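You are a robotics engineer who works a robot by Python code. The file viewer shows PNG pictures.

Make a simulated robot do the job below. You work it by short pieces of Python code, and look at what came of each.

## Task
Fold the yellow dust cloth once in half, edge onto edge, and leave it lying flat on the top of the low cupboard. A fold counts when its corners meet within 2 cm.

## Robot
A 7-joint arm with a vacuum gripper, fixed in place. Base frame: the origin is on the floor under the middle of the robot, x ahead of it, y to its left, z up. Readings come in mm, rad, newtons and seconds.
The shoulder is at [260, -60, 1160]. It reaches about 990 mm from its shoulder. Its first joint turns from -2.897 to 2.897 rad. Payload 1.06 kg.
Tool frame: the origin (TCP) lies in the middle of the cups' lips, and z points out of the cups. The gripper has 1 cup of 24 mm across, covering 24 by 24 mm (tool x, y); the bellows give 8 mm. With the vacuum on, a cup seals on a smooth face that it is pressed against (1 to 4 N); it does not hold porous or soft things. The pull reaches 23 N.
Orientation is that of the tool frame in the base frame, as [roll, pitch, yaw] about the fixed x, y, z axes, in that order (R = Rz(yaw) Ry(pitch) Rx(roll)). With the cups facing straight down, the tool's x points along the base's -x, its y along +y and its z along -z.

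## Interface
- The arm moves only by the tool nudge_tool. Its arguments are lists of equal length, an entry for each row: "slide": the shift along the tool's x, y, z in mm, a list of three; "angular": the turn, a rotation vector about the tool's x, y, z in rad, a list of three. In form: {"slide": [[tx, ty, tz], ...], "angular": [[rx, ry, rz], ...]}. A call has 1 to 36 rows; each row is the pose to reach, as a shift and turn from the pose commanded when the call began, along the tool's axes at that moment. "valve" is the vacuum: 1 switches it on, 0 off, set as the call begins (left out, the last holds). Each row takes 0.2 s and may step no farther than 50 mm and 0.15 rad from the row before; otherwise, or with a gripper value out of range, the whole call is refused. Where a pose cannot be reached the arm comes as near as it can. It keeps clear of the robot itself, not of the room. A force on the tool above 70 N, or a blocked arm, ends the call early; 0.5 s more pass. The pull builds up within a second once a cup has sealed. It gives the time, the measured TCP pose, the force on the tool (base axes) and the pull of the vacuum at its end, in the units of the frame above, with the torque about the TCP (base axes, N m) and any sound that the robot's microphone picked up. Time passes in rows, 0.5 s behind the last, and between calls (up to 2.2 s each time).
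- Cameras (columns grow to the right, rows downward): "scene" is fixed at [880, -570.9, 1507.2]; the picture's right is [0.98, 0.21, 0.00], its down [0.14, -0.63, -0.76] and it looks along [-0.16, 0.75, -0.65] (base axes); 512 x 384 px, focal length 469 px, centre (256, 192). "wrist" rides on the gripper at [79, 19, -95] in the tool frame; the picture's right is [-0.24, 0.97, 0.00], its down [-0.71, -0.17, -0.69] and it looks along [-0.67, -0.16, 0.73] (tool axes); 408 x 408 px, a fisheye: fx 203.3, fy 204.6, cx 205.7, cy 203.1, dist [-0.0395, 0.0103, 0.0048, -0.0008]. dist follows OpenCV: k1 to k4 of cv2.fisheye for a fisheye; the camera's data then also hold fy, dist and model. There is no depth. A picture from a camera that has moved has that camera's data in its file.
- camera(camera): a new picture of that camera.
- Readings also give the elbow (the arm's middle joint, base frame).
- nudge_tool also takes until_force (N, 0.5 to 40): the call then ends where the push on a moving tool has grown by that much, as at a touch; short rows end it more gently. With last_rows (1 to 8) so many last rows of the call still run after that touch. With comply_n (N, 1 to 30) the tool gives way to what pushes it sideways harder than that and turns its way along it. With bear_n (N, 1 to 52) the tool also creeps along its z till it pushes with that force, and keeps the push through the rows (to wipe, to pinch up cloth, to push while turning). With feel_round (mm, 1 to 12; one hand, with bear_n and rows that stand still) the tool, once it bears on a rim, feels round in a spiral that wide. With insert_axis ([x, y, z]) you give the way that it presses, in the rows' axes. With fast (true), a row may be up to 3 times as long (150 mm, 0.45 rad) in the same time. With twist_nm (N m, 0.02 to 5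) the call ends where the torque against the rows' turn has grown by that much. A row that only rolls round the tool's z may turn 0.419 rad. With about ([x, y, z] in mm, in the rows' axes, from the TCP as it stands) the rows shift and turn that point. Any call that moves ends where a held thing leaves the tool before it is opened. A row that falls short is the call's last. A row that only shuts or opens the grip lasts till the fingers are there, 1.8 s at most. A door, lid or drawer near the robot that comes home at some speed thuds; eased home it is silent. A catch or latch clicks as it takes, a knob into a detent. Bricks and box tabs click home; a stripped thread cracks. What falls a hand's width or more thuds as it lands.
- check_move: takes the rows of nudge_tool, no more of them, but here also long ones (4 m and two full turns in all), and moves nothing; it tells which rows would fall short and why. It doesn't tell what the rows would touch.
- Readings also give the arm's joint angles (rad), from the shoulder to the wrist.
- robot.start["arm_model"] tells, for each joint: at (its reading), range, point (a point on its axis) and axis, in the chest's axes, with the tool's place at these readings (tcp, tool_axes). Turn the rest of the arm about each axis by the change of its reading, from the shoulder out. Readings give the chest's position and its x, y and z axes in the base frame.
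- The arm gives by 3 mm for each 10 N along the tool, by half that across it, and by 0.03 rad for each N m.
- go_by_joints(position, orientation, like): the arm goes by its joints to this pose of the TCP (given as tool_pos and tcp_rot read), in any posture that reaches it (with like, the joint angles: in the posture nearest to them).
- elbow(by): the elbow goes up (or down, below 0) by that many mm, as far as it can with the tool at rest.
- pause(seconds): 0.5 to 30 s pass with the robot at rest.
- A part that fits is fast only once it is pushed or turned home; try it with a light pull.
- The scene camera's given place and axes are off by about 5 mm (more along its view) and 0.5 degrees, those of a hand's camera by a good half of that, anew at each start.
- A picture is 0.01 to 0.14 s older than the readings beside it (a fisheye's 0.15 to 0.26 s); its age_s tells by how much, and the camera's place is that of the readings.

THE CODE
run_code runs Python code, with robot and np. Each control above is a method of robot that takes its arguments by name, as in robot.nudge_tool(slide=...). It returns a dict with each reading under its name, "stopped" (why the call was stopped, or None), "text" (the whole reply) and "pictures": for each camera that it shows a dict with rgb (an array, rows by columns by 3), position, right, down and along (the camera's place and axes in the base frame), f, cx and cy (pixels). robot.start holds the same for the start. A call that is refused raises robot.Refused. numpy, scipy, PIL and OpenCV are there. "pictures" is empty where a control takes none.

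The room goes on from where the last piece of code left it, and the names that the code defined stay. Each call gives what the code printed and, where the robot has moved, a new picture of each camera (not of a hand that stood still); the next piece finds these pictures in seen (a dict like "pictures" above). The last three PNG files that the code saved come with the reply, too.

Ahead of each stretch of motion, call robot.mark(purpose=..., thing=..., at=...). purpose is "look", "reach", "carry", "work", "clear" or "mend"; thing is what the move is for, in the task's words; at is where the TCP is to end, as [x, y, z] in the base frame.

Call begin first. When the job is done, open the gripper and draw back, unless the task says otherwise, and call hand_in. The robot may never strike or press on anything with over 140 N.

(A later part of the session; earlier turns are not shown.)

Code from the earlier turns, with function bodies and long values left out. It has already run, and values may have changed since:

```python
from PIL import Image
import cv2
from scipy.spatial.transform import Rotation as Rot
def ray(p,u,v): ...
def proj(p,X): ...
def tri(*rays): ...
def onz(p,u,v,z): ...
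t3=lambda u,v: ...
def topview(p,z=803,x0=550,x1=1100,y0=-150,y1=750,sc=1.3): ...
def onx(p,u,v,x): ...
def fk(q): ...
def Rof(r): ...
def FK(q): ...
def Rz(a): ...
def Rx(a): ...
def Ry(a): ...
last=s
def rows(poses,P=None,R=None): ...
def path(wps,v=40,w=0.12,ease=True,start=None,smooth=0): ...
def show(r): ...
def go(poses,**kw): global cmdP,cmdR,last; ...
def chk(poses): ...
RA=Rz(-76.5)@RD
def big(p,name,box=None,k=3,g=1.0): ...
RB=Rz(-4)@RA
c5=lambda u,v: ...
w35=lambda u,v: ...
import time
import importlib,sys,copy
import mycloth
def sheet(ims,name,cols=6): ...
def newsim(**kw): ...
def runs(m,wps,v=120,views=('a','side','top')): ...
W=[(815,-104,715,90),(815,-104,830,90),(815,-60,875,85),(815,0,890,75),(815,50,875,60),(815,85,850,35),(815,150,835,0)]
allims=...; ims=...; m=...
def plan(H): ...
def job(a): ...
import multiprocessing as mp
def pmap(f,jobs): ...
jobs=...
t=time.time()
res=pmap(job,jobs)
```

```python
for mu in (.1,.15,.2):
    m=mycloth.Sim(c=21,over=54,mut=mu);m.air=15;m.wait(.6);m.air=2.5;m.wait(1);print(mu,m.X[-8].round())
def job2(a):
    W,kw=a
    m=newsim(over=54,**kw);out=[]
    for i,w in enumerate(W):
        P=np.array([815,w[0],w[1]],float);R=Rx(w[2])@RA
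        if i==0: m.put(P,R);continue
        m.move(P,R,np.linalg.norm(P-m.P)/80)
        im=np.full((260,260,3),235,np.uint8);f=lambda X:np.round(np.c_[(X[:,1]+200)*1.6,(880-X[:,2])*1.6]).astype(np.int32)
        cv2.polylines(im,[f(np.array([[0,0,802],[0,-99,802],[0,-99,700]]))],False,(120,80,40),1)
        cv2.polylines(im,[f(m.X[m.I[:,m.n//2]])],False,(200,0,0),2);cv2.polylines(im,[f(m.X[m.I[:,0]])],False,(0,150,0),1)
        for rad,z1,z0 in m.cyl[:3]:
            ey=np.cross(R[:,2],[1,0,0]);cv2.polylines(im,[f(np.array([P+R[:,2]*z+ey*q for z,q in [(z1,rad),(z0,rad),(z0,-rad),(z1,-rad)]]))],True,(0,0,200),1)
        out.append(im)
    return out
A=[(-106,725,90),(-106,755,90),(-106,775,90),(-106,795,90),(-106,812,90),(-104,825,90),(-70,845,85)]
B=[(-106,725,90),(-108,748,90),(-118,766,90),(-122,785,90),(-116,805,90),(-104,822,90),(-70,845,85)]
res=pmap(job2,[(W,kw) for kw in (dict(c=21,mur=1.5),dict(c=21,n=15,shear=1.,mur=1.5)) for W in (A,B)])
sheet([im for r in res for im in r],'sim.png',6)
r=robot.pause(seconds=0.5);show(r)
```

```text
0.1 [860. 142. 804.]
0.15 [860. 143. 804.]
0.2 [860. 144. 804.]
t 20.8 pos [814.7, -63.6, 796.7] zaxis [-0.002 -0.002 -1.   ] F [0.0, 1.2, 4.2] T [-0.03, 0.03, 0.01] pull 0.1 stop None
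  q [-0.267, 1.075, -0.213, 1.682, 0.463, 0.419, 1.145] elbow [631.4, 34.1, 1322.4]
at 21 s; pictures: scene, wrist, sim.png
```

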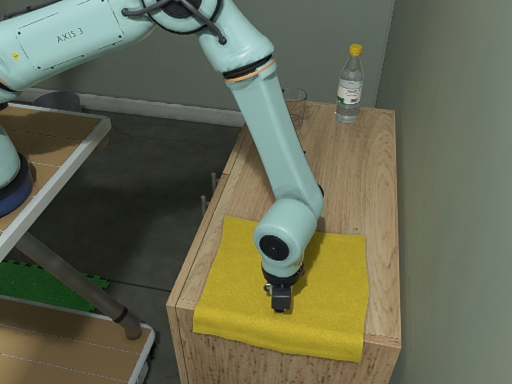

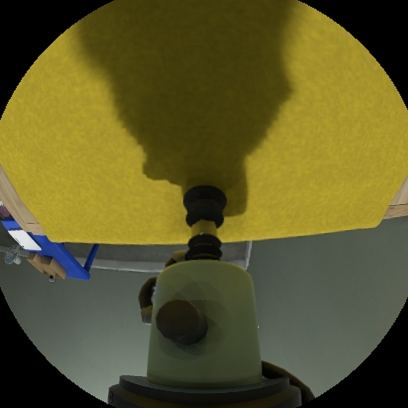

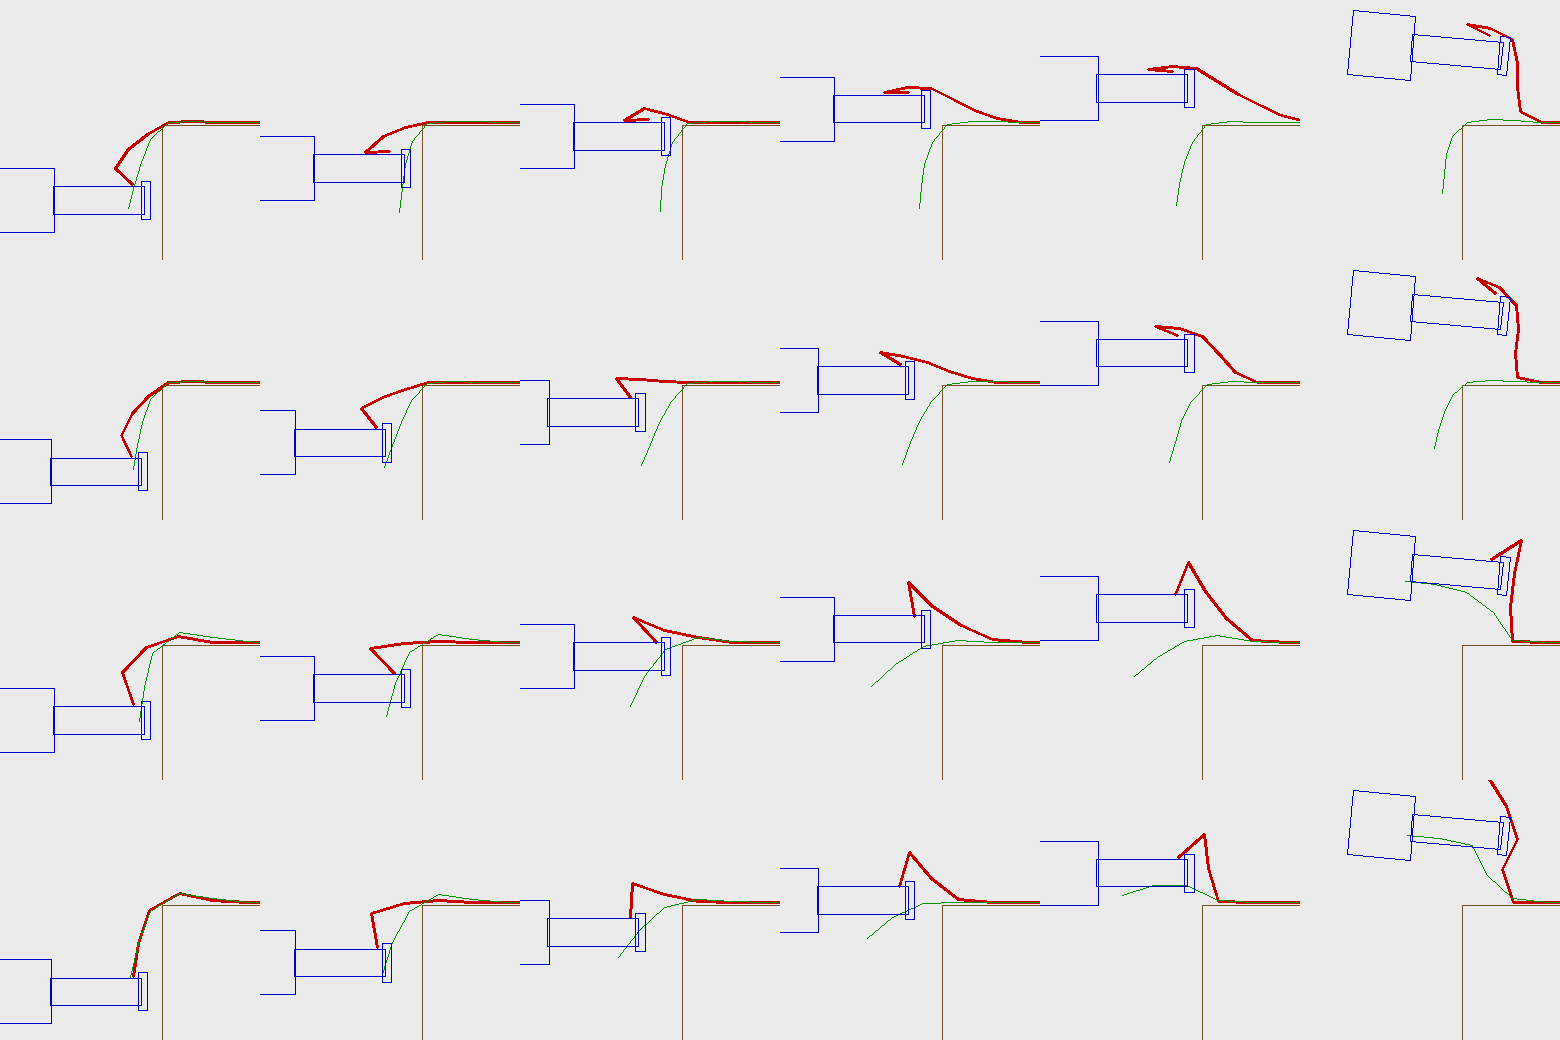

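```python
C=[(-106,725,95),(-106,745,95),(-120,754,95),(-132,770,95),(-134,782,95),(-106,792,95),(-104,822,90),(-70,845,85)]
D=[(-106,725,95),(-106,746,95),(-118,753,95),(-126,764,95),(-120,776,95),(-105,786,95),(-104,822,90),(-70,845,85)]
res=pmap(job2,[(W,kw) for kw in (dict(c=21,mur=1.5),dict(c=21,mur=.8),dict(c=21,n=15,shear=1.,mur=1.2)) for W in (C,D)])
sheet([im for r in res for im in r],'sim.png',7)
RS=Rx(95)@RA
pp=path([((815,-68,825),RB),((815,-140,835),Rx(30)@RA),((815,-175,780),Rx(65)@RA),((815,-150,728),Rx(90)@RA),((815,-118,728),RS)],v=35,w=.11,smooth=1)
print(len(pp));chk(pp)
```

```text
18
every row is in reach
at 21 s; pictures: scene, wrist, sim.png
```

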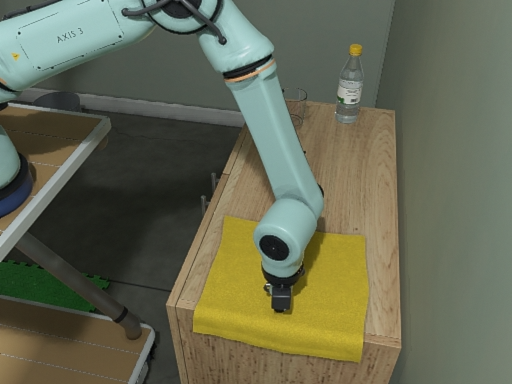

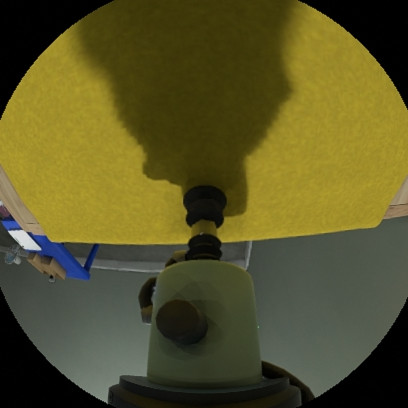

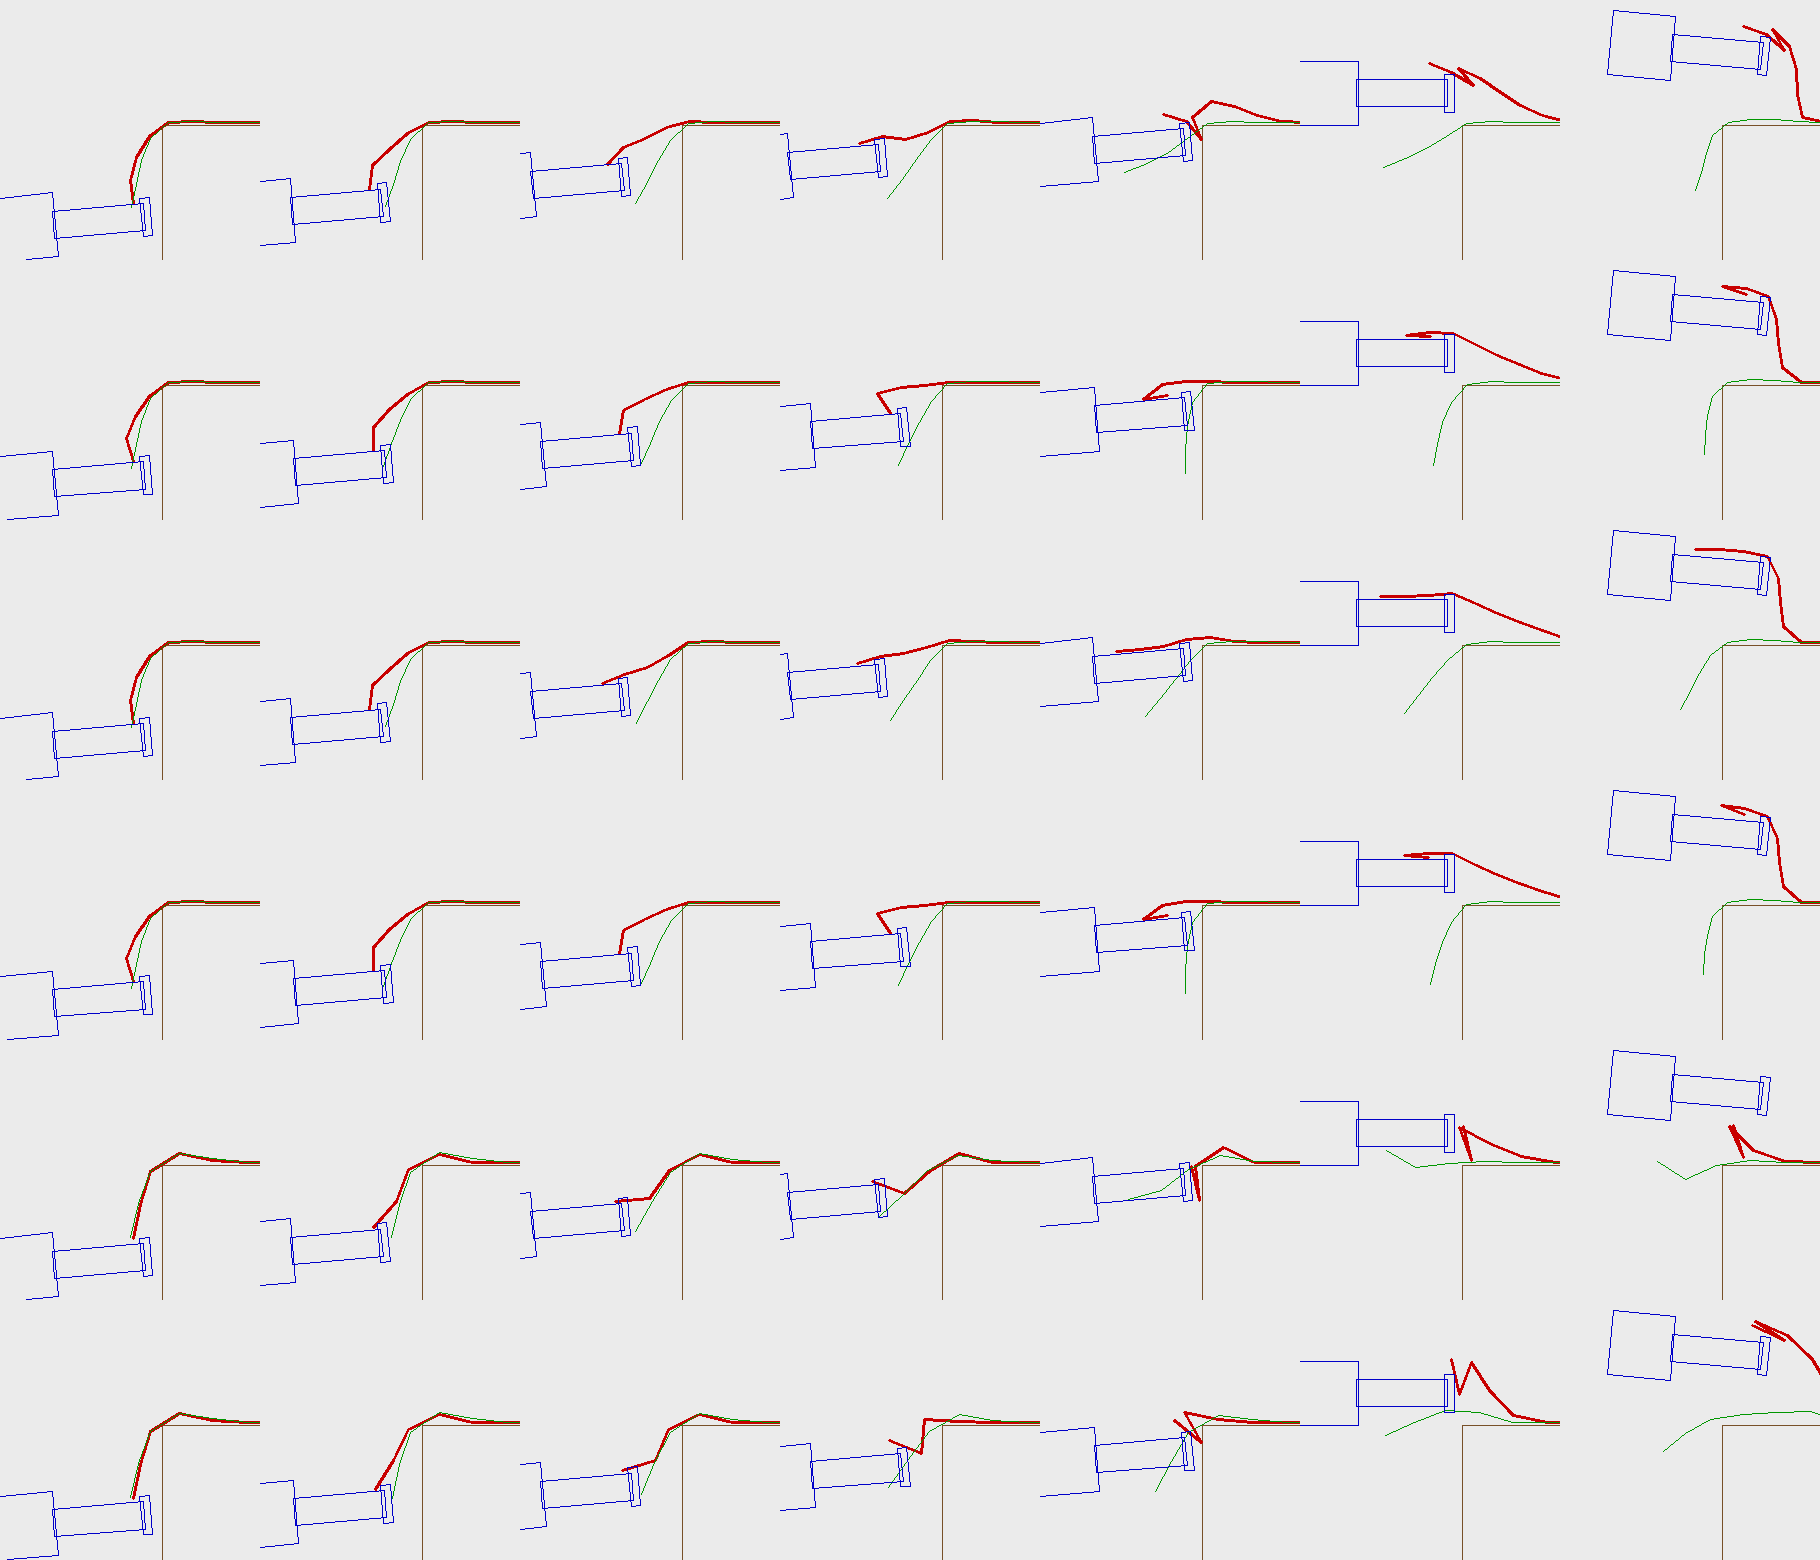

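```python
robot.mark(purpose="reach",thing="yellow dust cloth",at=[815,-116,728])
cmdP=np.array(last['tool_pos'])
up=[(cmdP+[0,0,6],RB),(cmdP+[0,-1,18],RB)]
pp=up+path([((815,-95,835),Rx(10)@RA),((815,-150,830),Rx(35)@RA),((815,-175,780),Rx(65)@RA),((815,-155,730),Rx(88)@RA),((815,-118,728),RS)],v=35,w=.11,smooth=1,start=up[-1])
print(len(pp));r=go(pp)
```

```text
19
t 25.8 pos [815.9, -118.3, 727.1] zaxis [-0.006  0.996  0.088] F [-0.2, -0.7, 0.1] T [-0.05, 0.01, 0.01] pull 0.0 stop None
  q [0.644, 1.848, 0.627, 0.73, 0.639, 1.669, 0.515] elbow [586.0, -275.0, 1015.7]
at 26 s; pictures: scene, wrist
```

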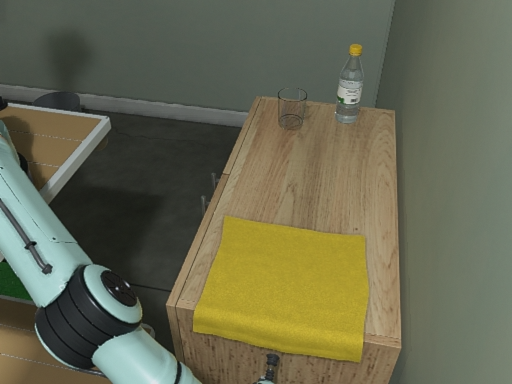

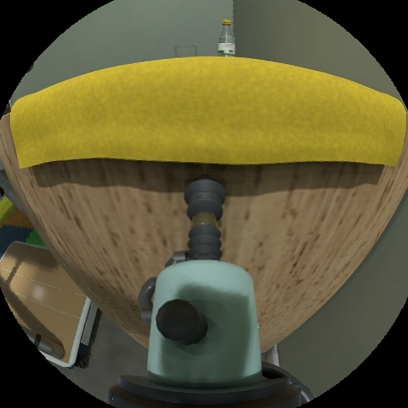

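```python
S4=seen['scene'];W4=seen['wrist']
big(S4,'s.png',(160,190,410,384),5); big(W4,'w.png',None,3)
def ymask(p):
    h=cv2.cvtColor(cv2.GaussianBlur(p['rgb'],(3,3),0),cv2.COLOR_RGB2HSV)
    return (h[...,1]>160)&(h[...,0]>20)&(h[...,0]<35)&(h[...,2]>45)
mS=ymask(S4);mW=ymask(W4)
eS=np.array([(u,np.nonzero(mS[200:,u])[0].max()+200.5) for u in range(198,358)])
for u in (60,120,170,205,240,290,350):
    v=np.nonzero(mW[40:180,u])[0].max()+40.5
    c=[tri(ray(W4,u,v),ray(S4,*e)) for e in eS];k=np.argmin([x[1][0] for x in c]);print(u,v,c[k])
print(tri(ray(W4,20,167),ray(S4,*c5(168,707))),tri(ray(W4,397,165),ray(S4,*c5(999,866))))
print('tcp in scene',proj(S4,last['tool_pos']))
```

```text
60 161.5 (array([ 707.3, -108.6,  751.4]), [0.2, 0.2])
120 159.5 (array([ 760.4, -110.1,  748.6]), [0.1, 0.1])
170 162.5 (array([ 793.3, -114.3,  746.9]), [0.4, 0.4])
205 163.5 (array([ 814.2, -109.9,  743.7]), [0.0, 0.0])
240 165.5 (array([ 834.9, -111.8,  743.7]), [0.3, 0.3])
290 163.5 (array([ 868.6, -109.4,  745.3]), [0.1, 0.1])
350 163.5 (array([ 918.1, -110.3,  750.5]), [0.5, 0.5])
(array([ 663.3, -114.8,  755.9]), [1.4, 1.4]) (array([ 965.1, -118.1,  760.4]), [2.0, 2.0])
tcp in scene [[273.85798226 357.80418445]]
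at 26 s; pictures: s.png, w.png
```

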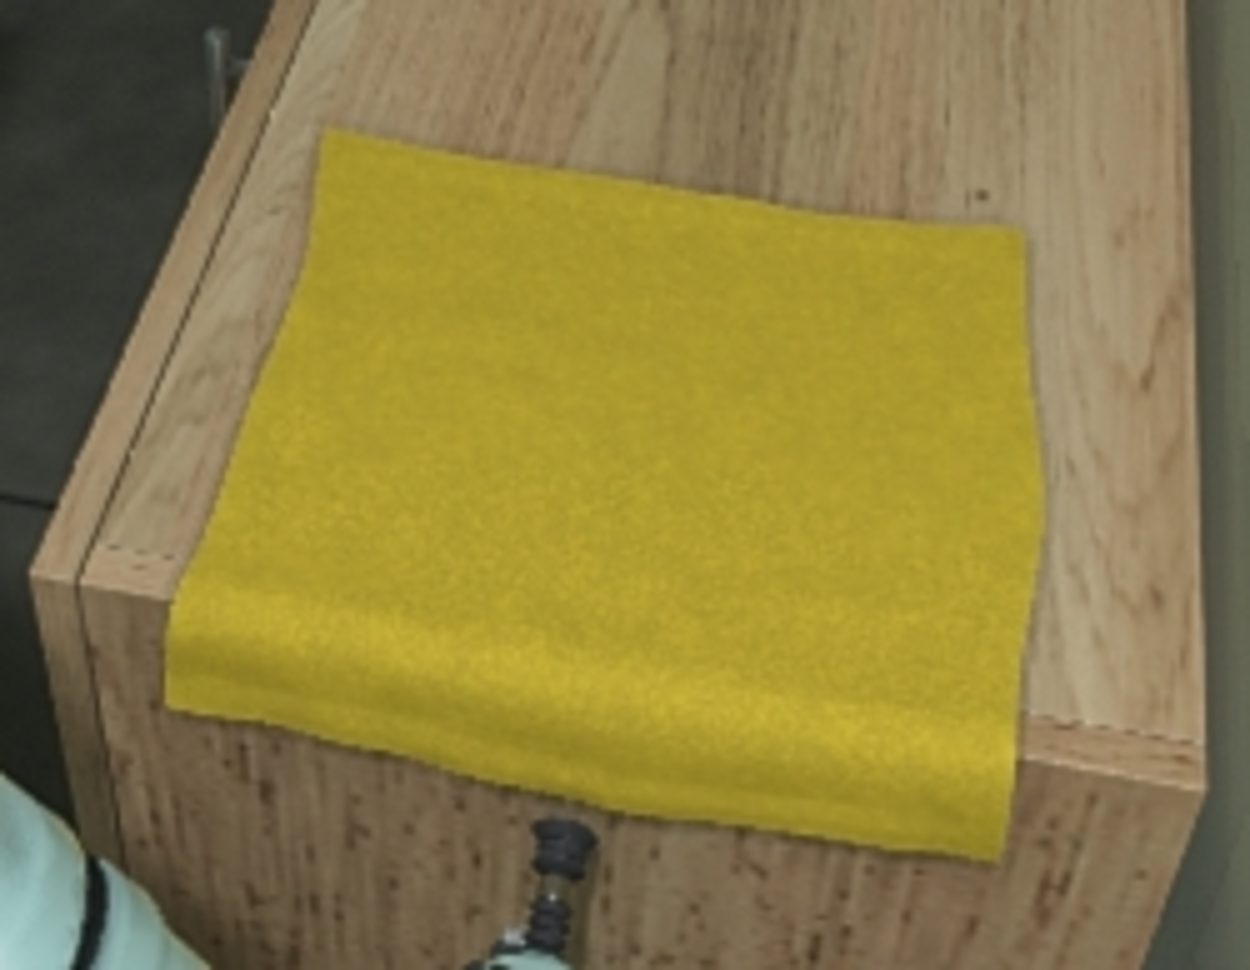

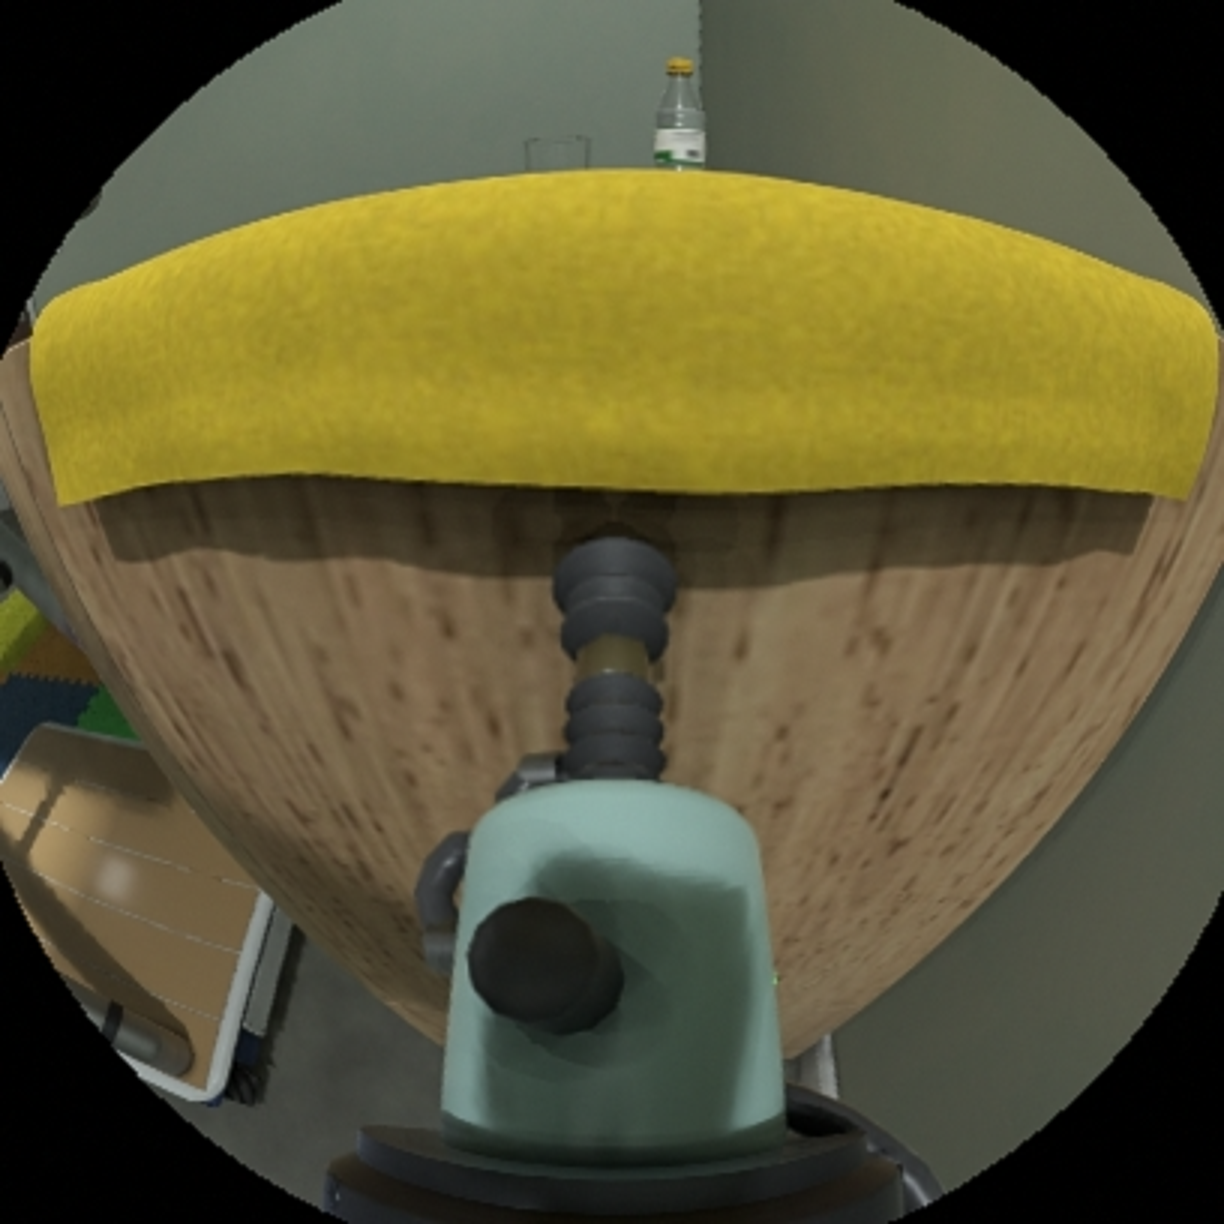

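```python
robot.mark(purpose="reach",thing="yellow dust cloth",at=[816,-105,727])
cmdP=np.array(last['tool_pos'])
pp=[(cmdP+[0,d,0],RS) for d in (4,8,11,13,15,17,19,21,23)]+[(cmdP+[0,19.5,1],RS)]
r=go(pp,until_force=2,last_rows=1); print(r['text'])
```

```text
t 28.2 pos [815.6, -99.0, 727.3] zaxis [-0.005  0.996  0.087] F [0.4, -1.4, 0.4] T [-0.01, -0.02, 0.02] pull 0.1 stop stopped in row 10: the force on the tool changed by as much as was asked; the commanded pose now lies on the row's line, as far along as the tool got
  q [0.632, 1.836, 0.628, 0.778, 0.649, 1.625, 0.494] elbow [589.1, -274.0, 1023.8]
time_s: 28.2
tool_pos: [815.6, -99.0, 727.3]
tcp_rot: [1.21, -1.322, -2.786]
ft_force: [0.4, -1.4, 0.4]
ft_torque: [-0.01, -0.02, 0.02]
pull: 0.1
joint angles: [0.632, 1.836, 0.628, 0.778, 0.649, 1.625, 0.494]
elbow: [589.1, -274.0, 1023.8]
joints allow a turn about the tool's z of: [2.443, -3.665]
chest position: [281.5, -0.9, 1158.9]
chest axes: [[0.9998, 0.0001, -0.0177], [0.0, 1.0, 0.0009], [0.0177, -0.0009, 0.9998]]
stopped in row 10: the force on the tool changed by as much as was asked; the commanded pose now lies on the row's line, as far along as the tool got
at 28 s; pictures: scene, wrist
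```

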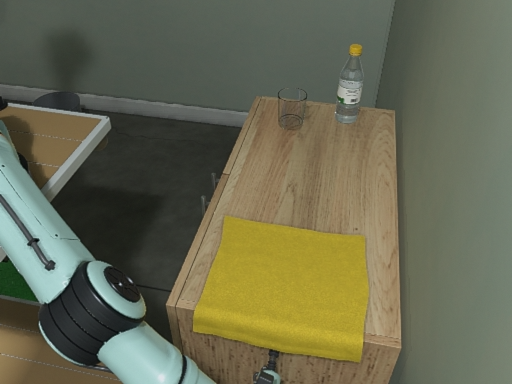

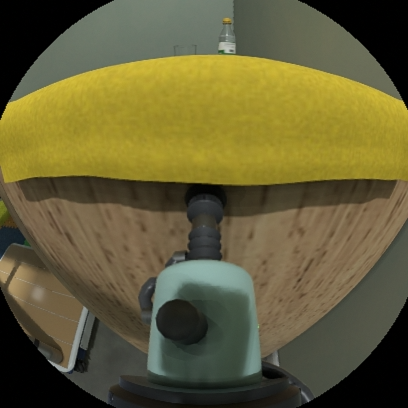

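```python
W5=seen['wrist'];big(W5,'w.png',(140,130,270,270),7,.6)
def edge_v(p,u,v0,v1):
    a=p['rgb'][v0:v1,u-2:u+3].astype(float).mean(1);y=a[:,1]-a[:,2];g=np.diff(y);k=g.argmin();w=np.maximum(-g[k-2:k+3],0)
    return v0+.5+(np.arange(k-2,k+3)*w).sum()/w.sum()
a=edge_v(W4,205,150,175);b=edge_v(W5,205,170,195);print(a,b,tri(ray(W4,205,a),ray(W5,205,b)))
```

```text
162.57865168539325 183.13934426229508 (array([ 814.3, -122.6,  750.8]), [0.0, 0.0])
at 28 s; pictures: w.png
```

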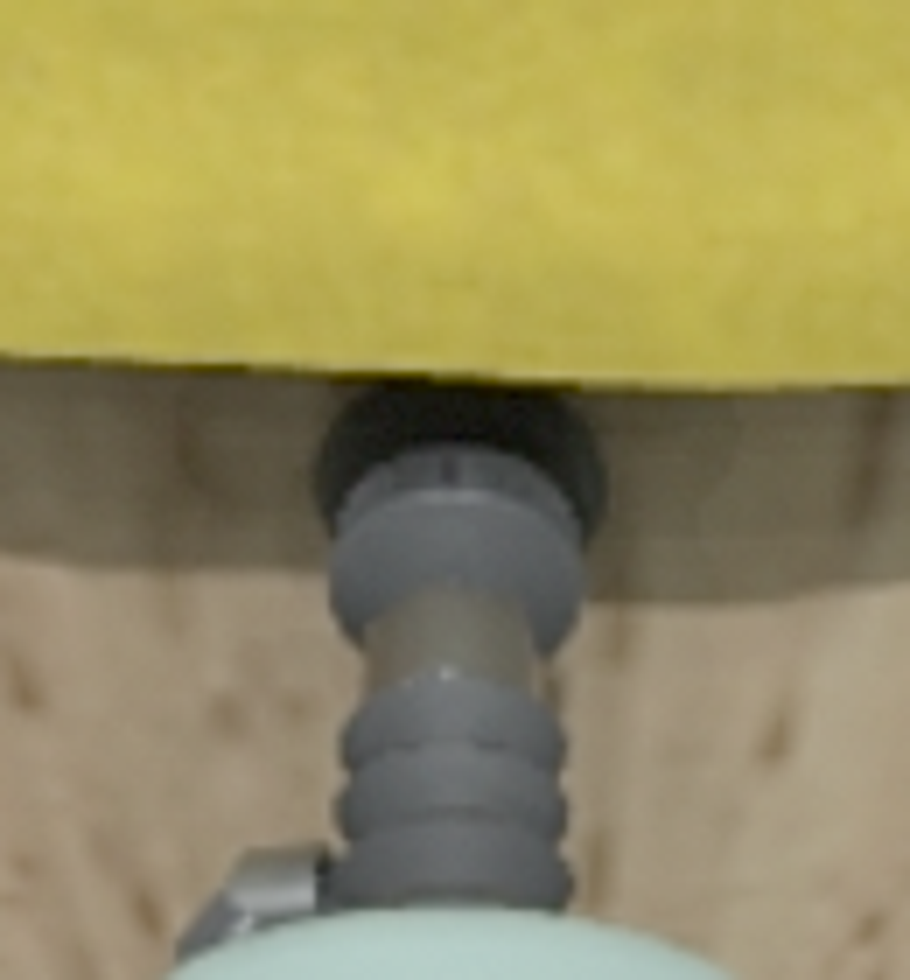

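```python
robot.mark(purpose="work",thing="yellow dust cloth",at=[816,-128,768])
cmdP=np.array(last['tool_pos'])
pp=[(np.array([815.7,y,z]),RS) for y,z in [(-103,729),(-104,736),(-106,742),(-111,746),(-117,751),(-123,757),(-127,763),(-129,768)]]
r=go(pp)
def look(sb=(160,160,410,384),k=4.5):
    global Sn,Wn
    Sn=robot.camera(camera='scene')['pictures']['scene'];Wn=robot.camera(camera='wrist')['pictures']['wrist']
    PICS.append((Sn,Wn,last));big(Sn,'s.png',sb,k);big(Wn,'w.png',None,2.6,.85)
PICS=[];look()
```

```text
t 31.0 pos [816.0, -129.7, 767.7] zaxis [-0.004  0.996  0.088] F [0.0, -0.2, 0.0] T [0.02, -0.02, 0.0] pull 0.1 stop None
  q [0.689, 1.742, 0.614, 0.873, 0.66, 1.634, 0.506] elbow [585.7, -299.3, 1058.2]
at 31 s; pictures: scene, wrist, s.png, w.png
```

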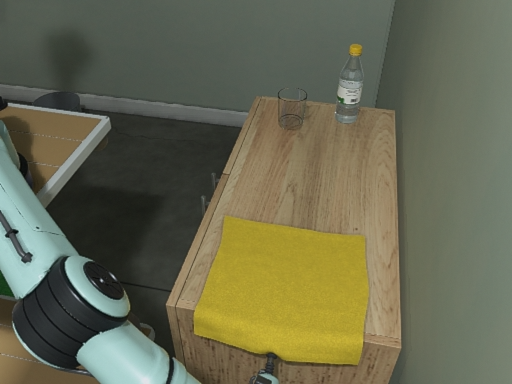

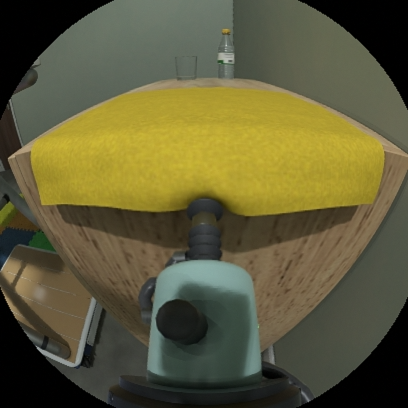

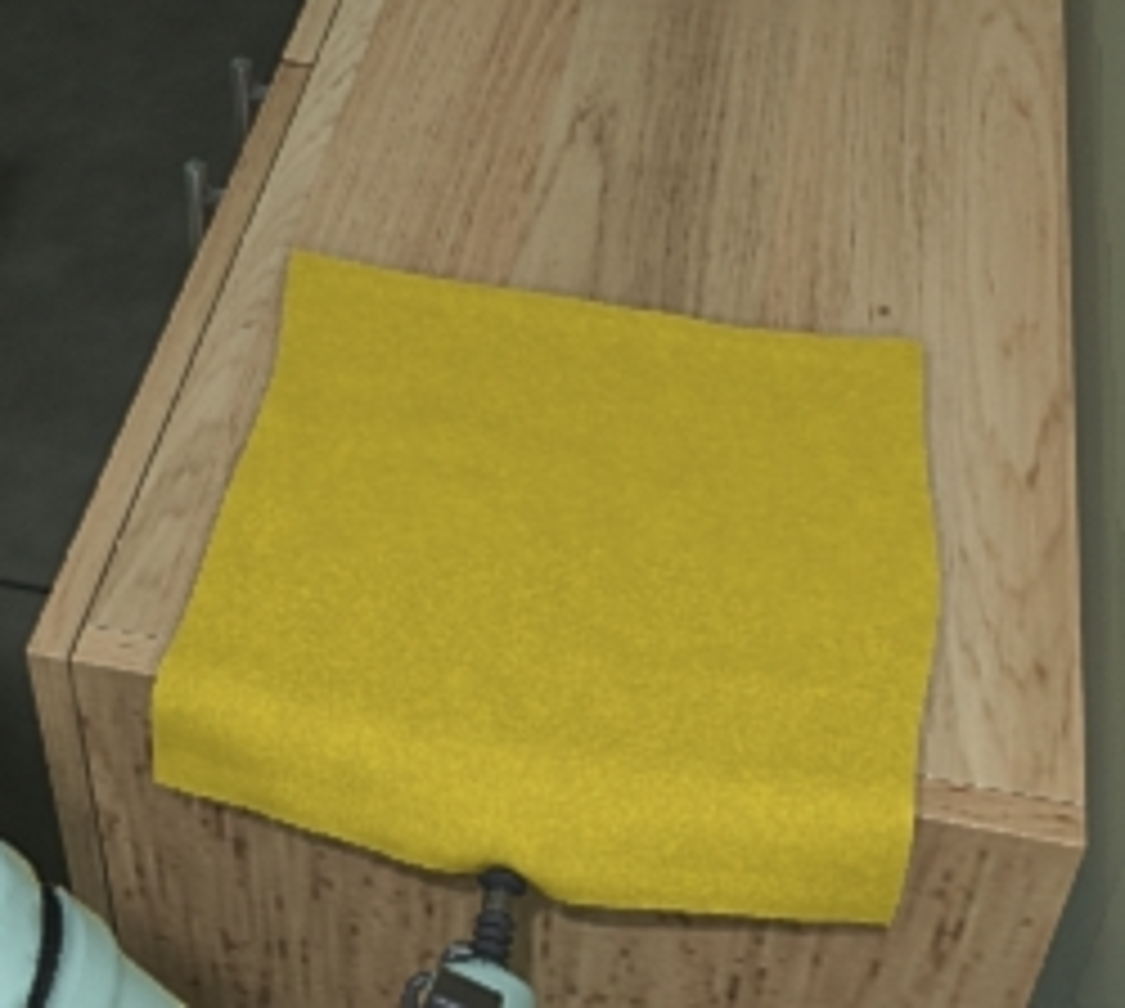

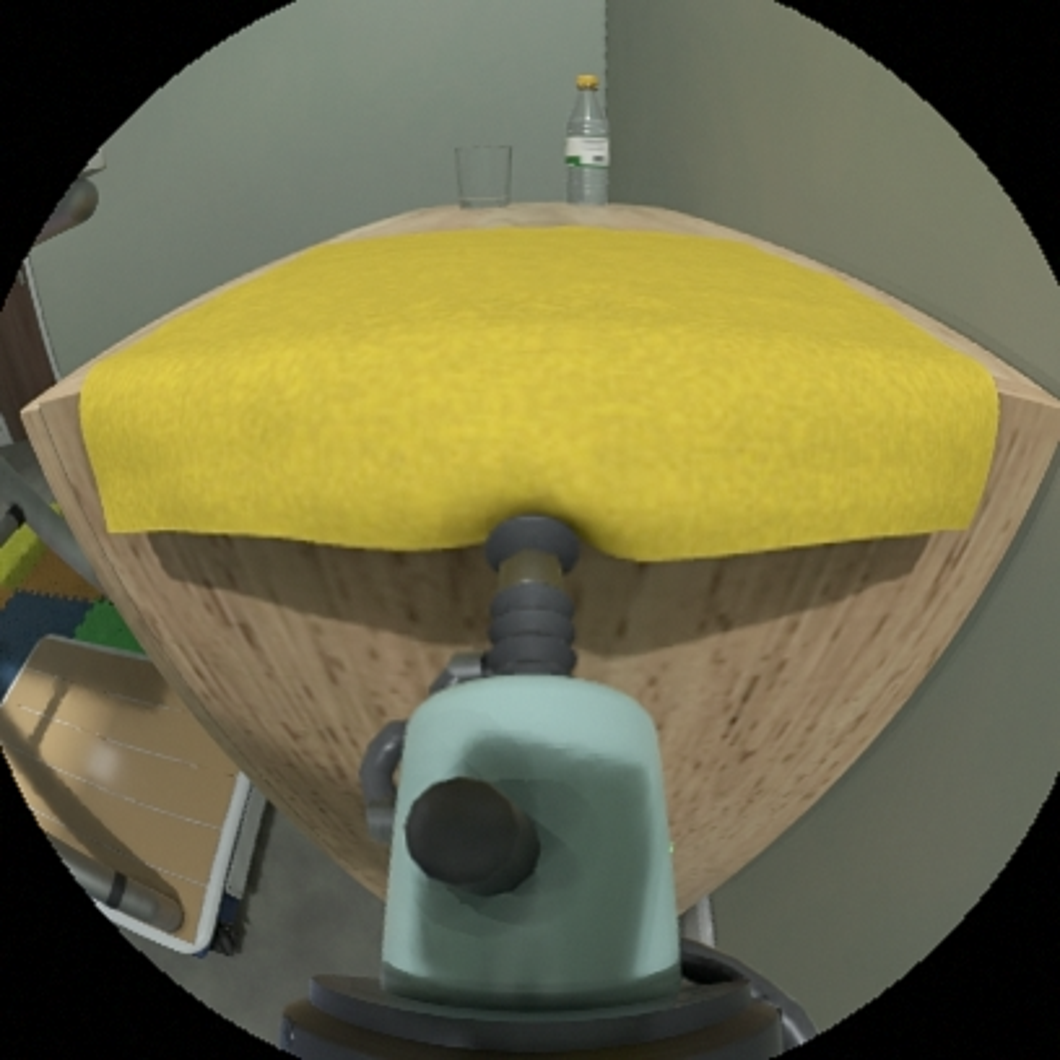

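```python
robot.mark(purpose="work",thing="yellow dust cloth",at=[816,-142,784])
pp=[(np.array([815.7,y,z]),RS) for y,z in [(-132,770),(-137,774),(-140,779),(-142,784)]]
r=go(pp);look();big(Wn,'w2.png',(130,130,280,280),6,.7)
```

```text
t 32.3 pos [815.8, -141.8, 784.2] zaxis [-0.004  0.996  0.088] F [-0.6, 0.1, -0.8] T [0.02, -0.02, 0.02] pull 0.0 stop None
  q [0.71, 1.707, 0.611, 0.899, 0.661, 1.644, 0.517] elbow [580.3, -306.7, 1070.8]
at 32 s; pictures: scene, wrist, s.png, w.png, w2.png
```

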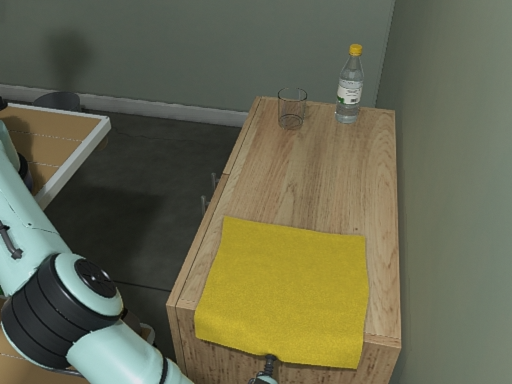

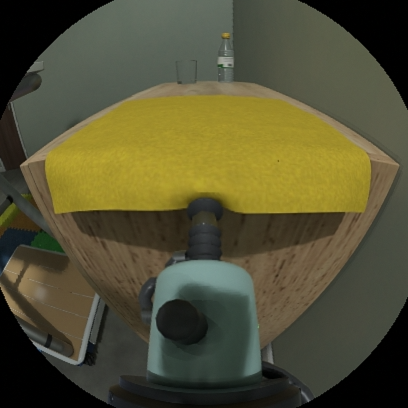

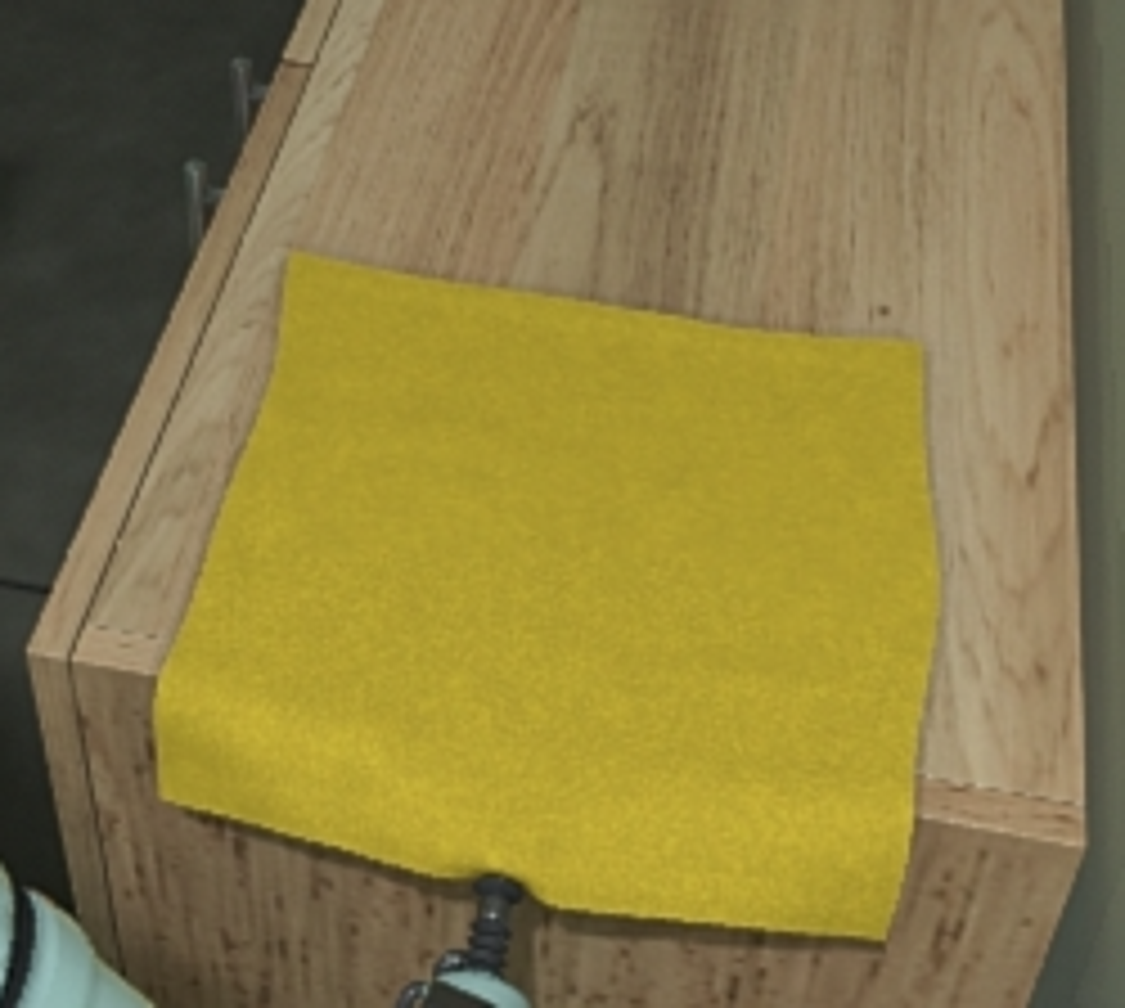

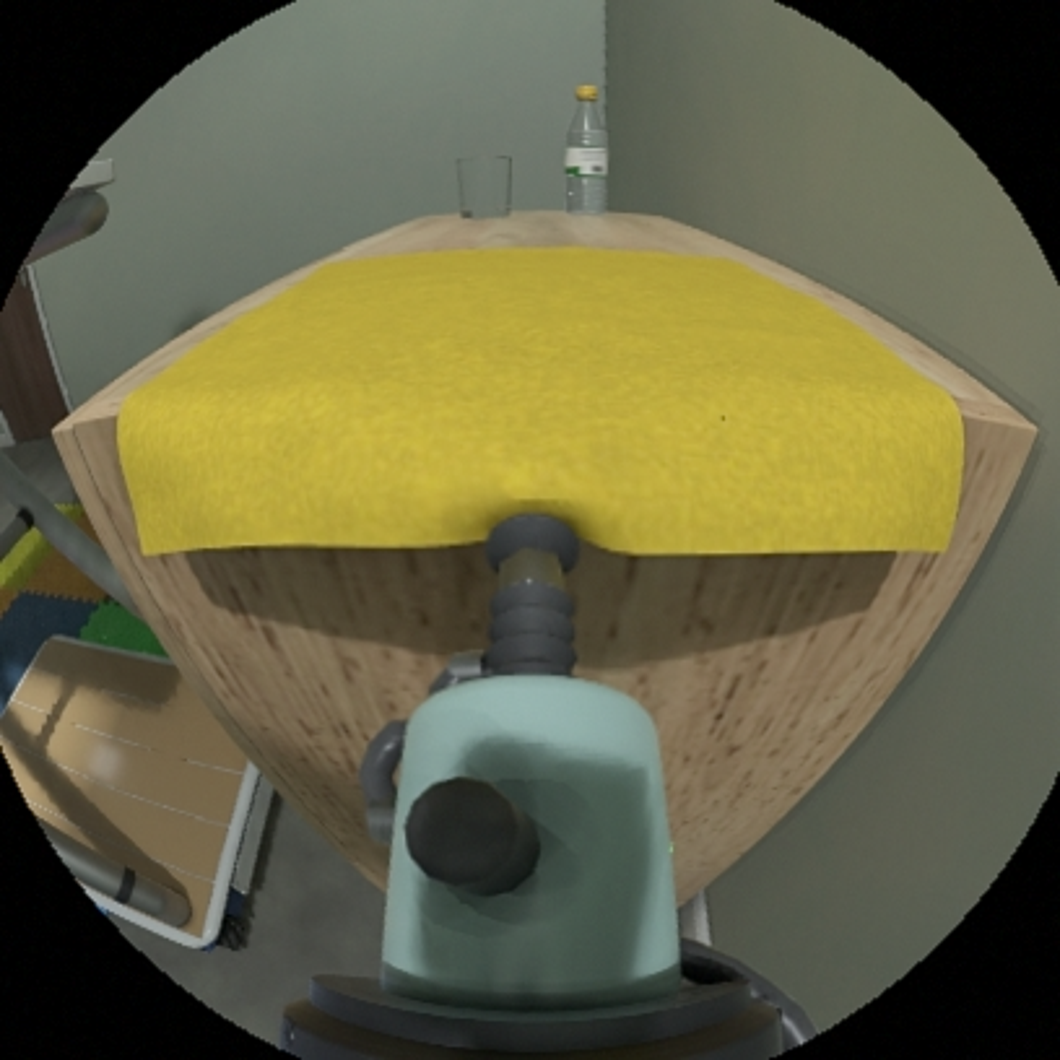

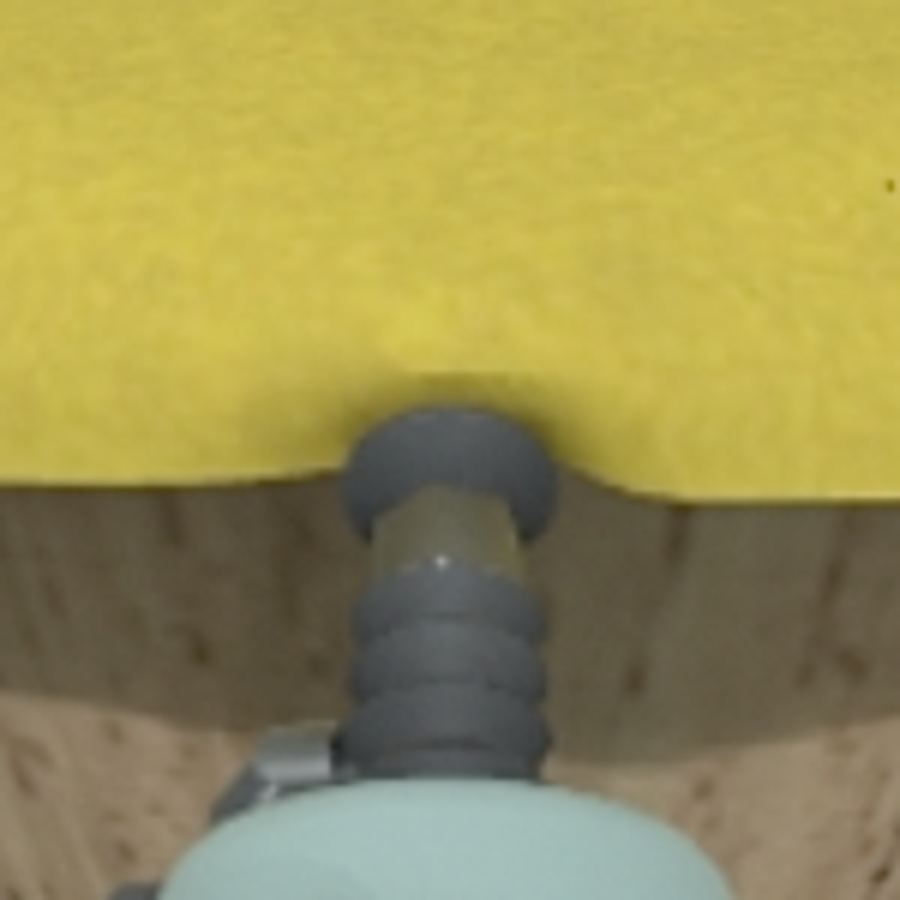

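```python
cs=lambda u,v,k=4.5,o=(160,160):((u+.5)/k+o[0]-.5,(v+.5)/k+o[1]-.5)
cw=lambda u,v,k=2.6:((u+.5)/k-.5,(v+.5)/k-.5)
# scene camera: small turn so that the cup's seen place matches its reading
def fixS(p,du=1.0,dv=2.0):
    q=dict(p);q['cx']=p['cx']-du;q['cy']=p['cy']-dv;return q
print('rest',tri(ray(W4,20,167),ray(fixS(S4),*c5(168,707))),tri(ray(W4,396,165.5),ray(fixS(S4),*c5(999,862))))
Sa,Wa,_=PICS[0];print('step1',tri(ray(Wa,*cw(108,532)),ray(fixS(Sa),*cs(155,781))),tri(ray(Wa,*cw(967,529)),ray(fixS(Sa),*cs(891,924))))
Sa,Wa,_=PICS[1];print('step2',tri(ray(Wa,*cw(143,554)),ray(fixS(Sa),*cs(160,800))),tri(ray(Wa,*cw(947,551)),ray(fixS(Sa),*cs(885,940))))
print('cupboard corners',tri(ray(Wa,*cw(1036,428)),ray(fixS(Sa),*cs(1085,845))),tri(ray(Wa,*cw(53,430)),ray(fixS(Sa),*cs(28,652))))
print('far',onz(fixS(Sa),*cs(289,251),805).round(),onz(fixS(Sa),*cs(922,343),805).round())
src=open('mycloth.py').read()
src=src.replace("cyl=CYL):","cyl=CYL,diag=0):")
src=src.replace("        A=op([I[:,2:]","""        if diag:
            k0=2*n*(n-1);q2=(n-1)**2;ii,jj=np.divmod(np.arange(q2),n-1);sel=((ii+jj)%2==0) if diag==2 else np.ones(q2,bool)
            s.k[k0:k0+q2]*=sel;s.k[k0+q2:]*=~sel
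        s.pin=None
        A=op([I[:,2:]""")
src=src.replace("        F+=s.ST@FS\n","""        F+=s.ST@FS
        if s.pin is not None:
            i,o=s.pin;tg=P+R@o;s.fpin=3e5*(tg-X[i])+200*((tg-s.P-s.R@o)/dt-V[i]);F[i]+=s.fpin
""")
src=src.replace("YE=-99.","YE=-100.").replace("CYL=[(12,0,-6),(8.5,-4,-56),(20,-54,-99),(36,-97,-150),(46,-150,-245)]","CYL=[(12,0,-5),(6,-4,-61),(20,-60,-99),(36,-99,-150),(46,-150,-245)]")
open('mycloth.py','w').write(src);importlib.reload(mycloth)
OFF=RS.T@np.array([0,-11,9.])
def hooked(**kw):
    m=newsim(over=55,**kw);i=m.n//2;cyl=m.cyl;m.cyl=[(1,-200,-210)];rest=m.X[[0,m.n-1]].round().tolist()
    m.put(m.X[i]-RS@OFF,RS);m.pin=(i,OFF)
    m.move((816,-130,768),RS,.4);m.wait(.2);a=m.X[[0,m.n-1]].round().tolist();m.move((816,-142,784),RS,.3);m.wait(.3)
    m.cyl=cyl;m.fresh=False;m.info=(rest,a,m.X[[0,m.n-1]].round().tolist());return m
VAR=[dict(c=21,n=21,shear=.15),dict(c=21,n=21,shear=.02),dict(c=21,n=15,shear=1.,diag=1),dict(c=21,n=15,shear=1.,diag=2),dict(c=21,n=15,shear=.03),dict(c=21,n=13,shear=.2),dict(c=19,n=15,shear=.005),dict(c=21,n=21,shear=1.,diag=1)]
for kw,r in zip(VAR,pmap(lambda kw:hooked(**kw).info,VAR)): print(kw,r)
```

```text
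rest (array([ 666.9, -118.1,  756.8]), [0.6, 0.6]) (array([ 966.7, -117.6,  758.6]), [0.8, 0.8])
step1 (array([ 669.9, -123.4,  757.5]), [1.3, 1.3]) (array([ 963.8, -122.9,  758. ]), [0.3, 0.3])
step2 (array([ 675. , -131.3,  758.9]), [0.7, 0.7]) (array([ 961.5, -132.5,  761.8]), [0.5, 0.5])
cupboard corners (array([1027.5, -102.5,  802.3]), [0.2, 0.2]) (array([ 613.7, -102.8,  800.1]), [1.0, 1.0])
far [657. 142. 805.] [959. 144. 805.]
Traceback (most recent call last):
  File "code27", line 24, in <module>
    open('mycloth.py','w').write(src);importlib.reload(mycloth)
                                      ~~~~~~~~~~~~~~~~^^^^^^^^^
ImportError: module mycloth not in sys.modules
at 32 s; pictures: none, as the robot has not moved
```

```python
import types
def loadm():
    global mycloth
    mycloth=types.ModuleType('mycloth');exec(open('mycloth.py').read(),mycloth.__dict__)
loadm()
OFF=RS.T@np.array([0,-11,9.])
def hooked(**kw):
    m=newsim(over=57,**kw);i=m.n//2;cyl=m.cyl;m.cyl=[(1,-200,-210)];rest=m.X[[0,m.n-1]].round().tolist()
    m.put(m.X[i]-RS@OFF,RS);m.pin=(i,OFF)
    m.move((816,-130,768),RS,.4);m.wait(.2);a=m.X[[0,m.n-1]].round().tolist();m.move((816,-142,784),RS,.3);m.wait(.3)
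    m.cyl=cyl;m.fresh=False;m.info=(rest,a,m.X[[0,m.n-1]].round().tolist());return m
VAR=[dict(c=21,n=21,shear=.15),dict(c=21,n=21,shear=.02),dict(c=21,n=15,shear=1.,diag=1),dict(c=21,n=15,shear=1.,diag=2),dict(c=21,n=15,shear=.03),dict(c=21,n=13,shear=.2),dict(c=19,n=15,shear=.005),dict(c=21,n=21,shear=1.,diag=1)]
for kw,r in zip(VAR,pmap(lambda kw:hooked(**kw).info,VAR)): print(kw,r)
```

```text
{'c': 21, 'n': 21, 'shear': 0.15} ([[665.0, -116.0, 748.0], [965.0, -116.0, 748.0]], [[670.0, -122.0, 749.0], [960.0, -124.0, 750.0]], [[669.0, -135.0, 756.0], [963.0, -135.0, 756.0]])
{'c': 21, 'n': 21, 'shear': 0.02} ([[665.0, -116.0, 748.0], [965.0, -116.0, 748.0]], [[671.0, -119.0, 748.0], [960.0, -118.0, 748.0]], [[671.0, -131.0, 754.0], [960.0, -130.0, 753.0]])
{'c': 21, 'n': 15, 'shear': 1.0, 'diag': 1} ([[665.0, -119.0, 747.0], [965.0, -119.0, 747.0]], [[672.0, -125.0, 748.0], [956.0, -123.0, 747.0]], [[673.0, -130.0, 750.0], [957.0, -126.0, 748.0]])
{'c': 21, 'n': 15, 'shear': 1.0, 'diag': 2} ([[665.0, -119.0, 747.0], [965.0, -119.0, 747.0]], [[672.0, -123.0, 747.0], [957.0, -117.0, 746.0]], [[674.0, -127.0, 749.0], [957.0, -128.0, 749.0]])
{'c': 21, 'n': 15, 'shear': 0.03} ([[665.0, -119.0, 747.0], [965.0, -119.0, 747.0]], [[671.0, -126.0, 748.0], [959.0, -128.0, 749.0]], [[670.0, -140.0, 758.0], [962.0, -140.0, 758.0]])
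{'c': 21, 'n': 13, 'shear': 0.2} ([[665.0, -112.0, 748.0], [965.0, -112.0, 748.0]], [[672.0, -112.0, 748.0], [959.0, -112.0, 747.0]], [[669.0, -141.0, 763.0], [964.0, -143.0, 766.0]])
{'c': 19, 'n': 15, 'shear': 0.005} ([[665.0, -117.0, 747.0], [965.0, -117.0, 747.0]], [[673.0, -118.0, 746.0], [958.0, -118.0, 746.0]], [[674.0, -129.0, 750.0], [957.0, -128.0, 750.0]])
{'c': 21, 'n': 21, 'shear': 1.0, 'diag': 1} ([[665.0, -116.0, 748.0], [965.0, -116.0, 748.0]], [[667.0, -127.0, 751.0], [963.0, -123.0, 749.0]], [[668.0, -137.0, 757.0], [961.0, -132.0, 754.0]])
at 32 s; pictures: none, as the robot has not moved
```

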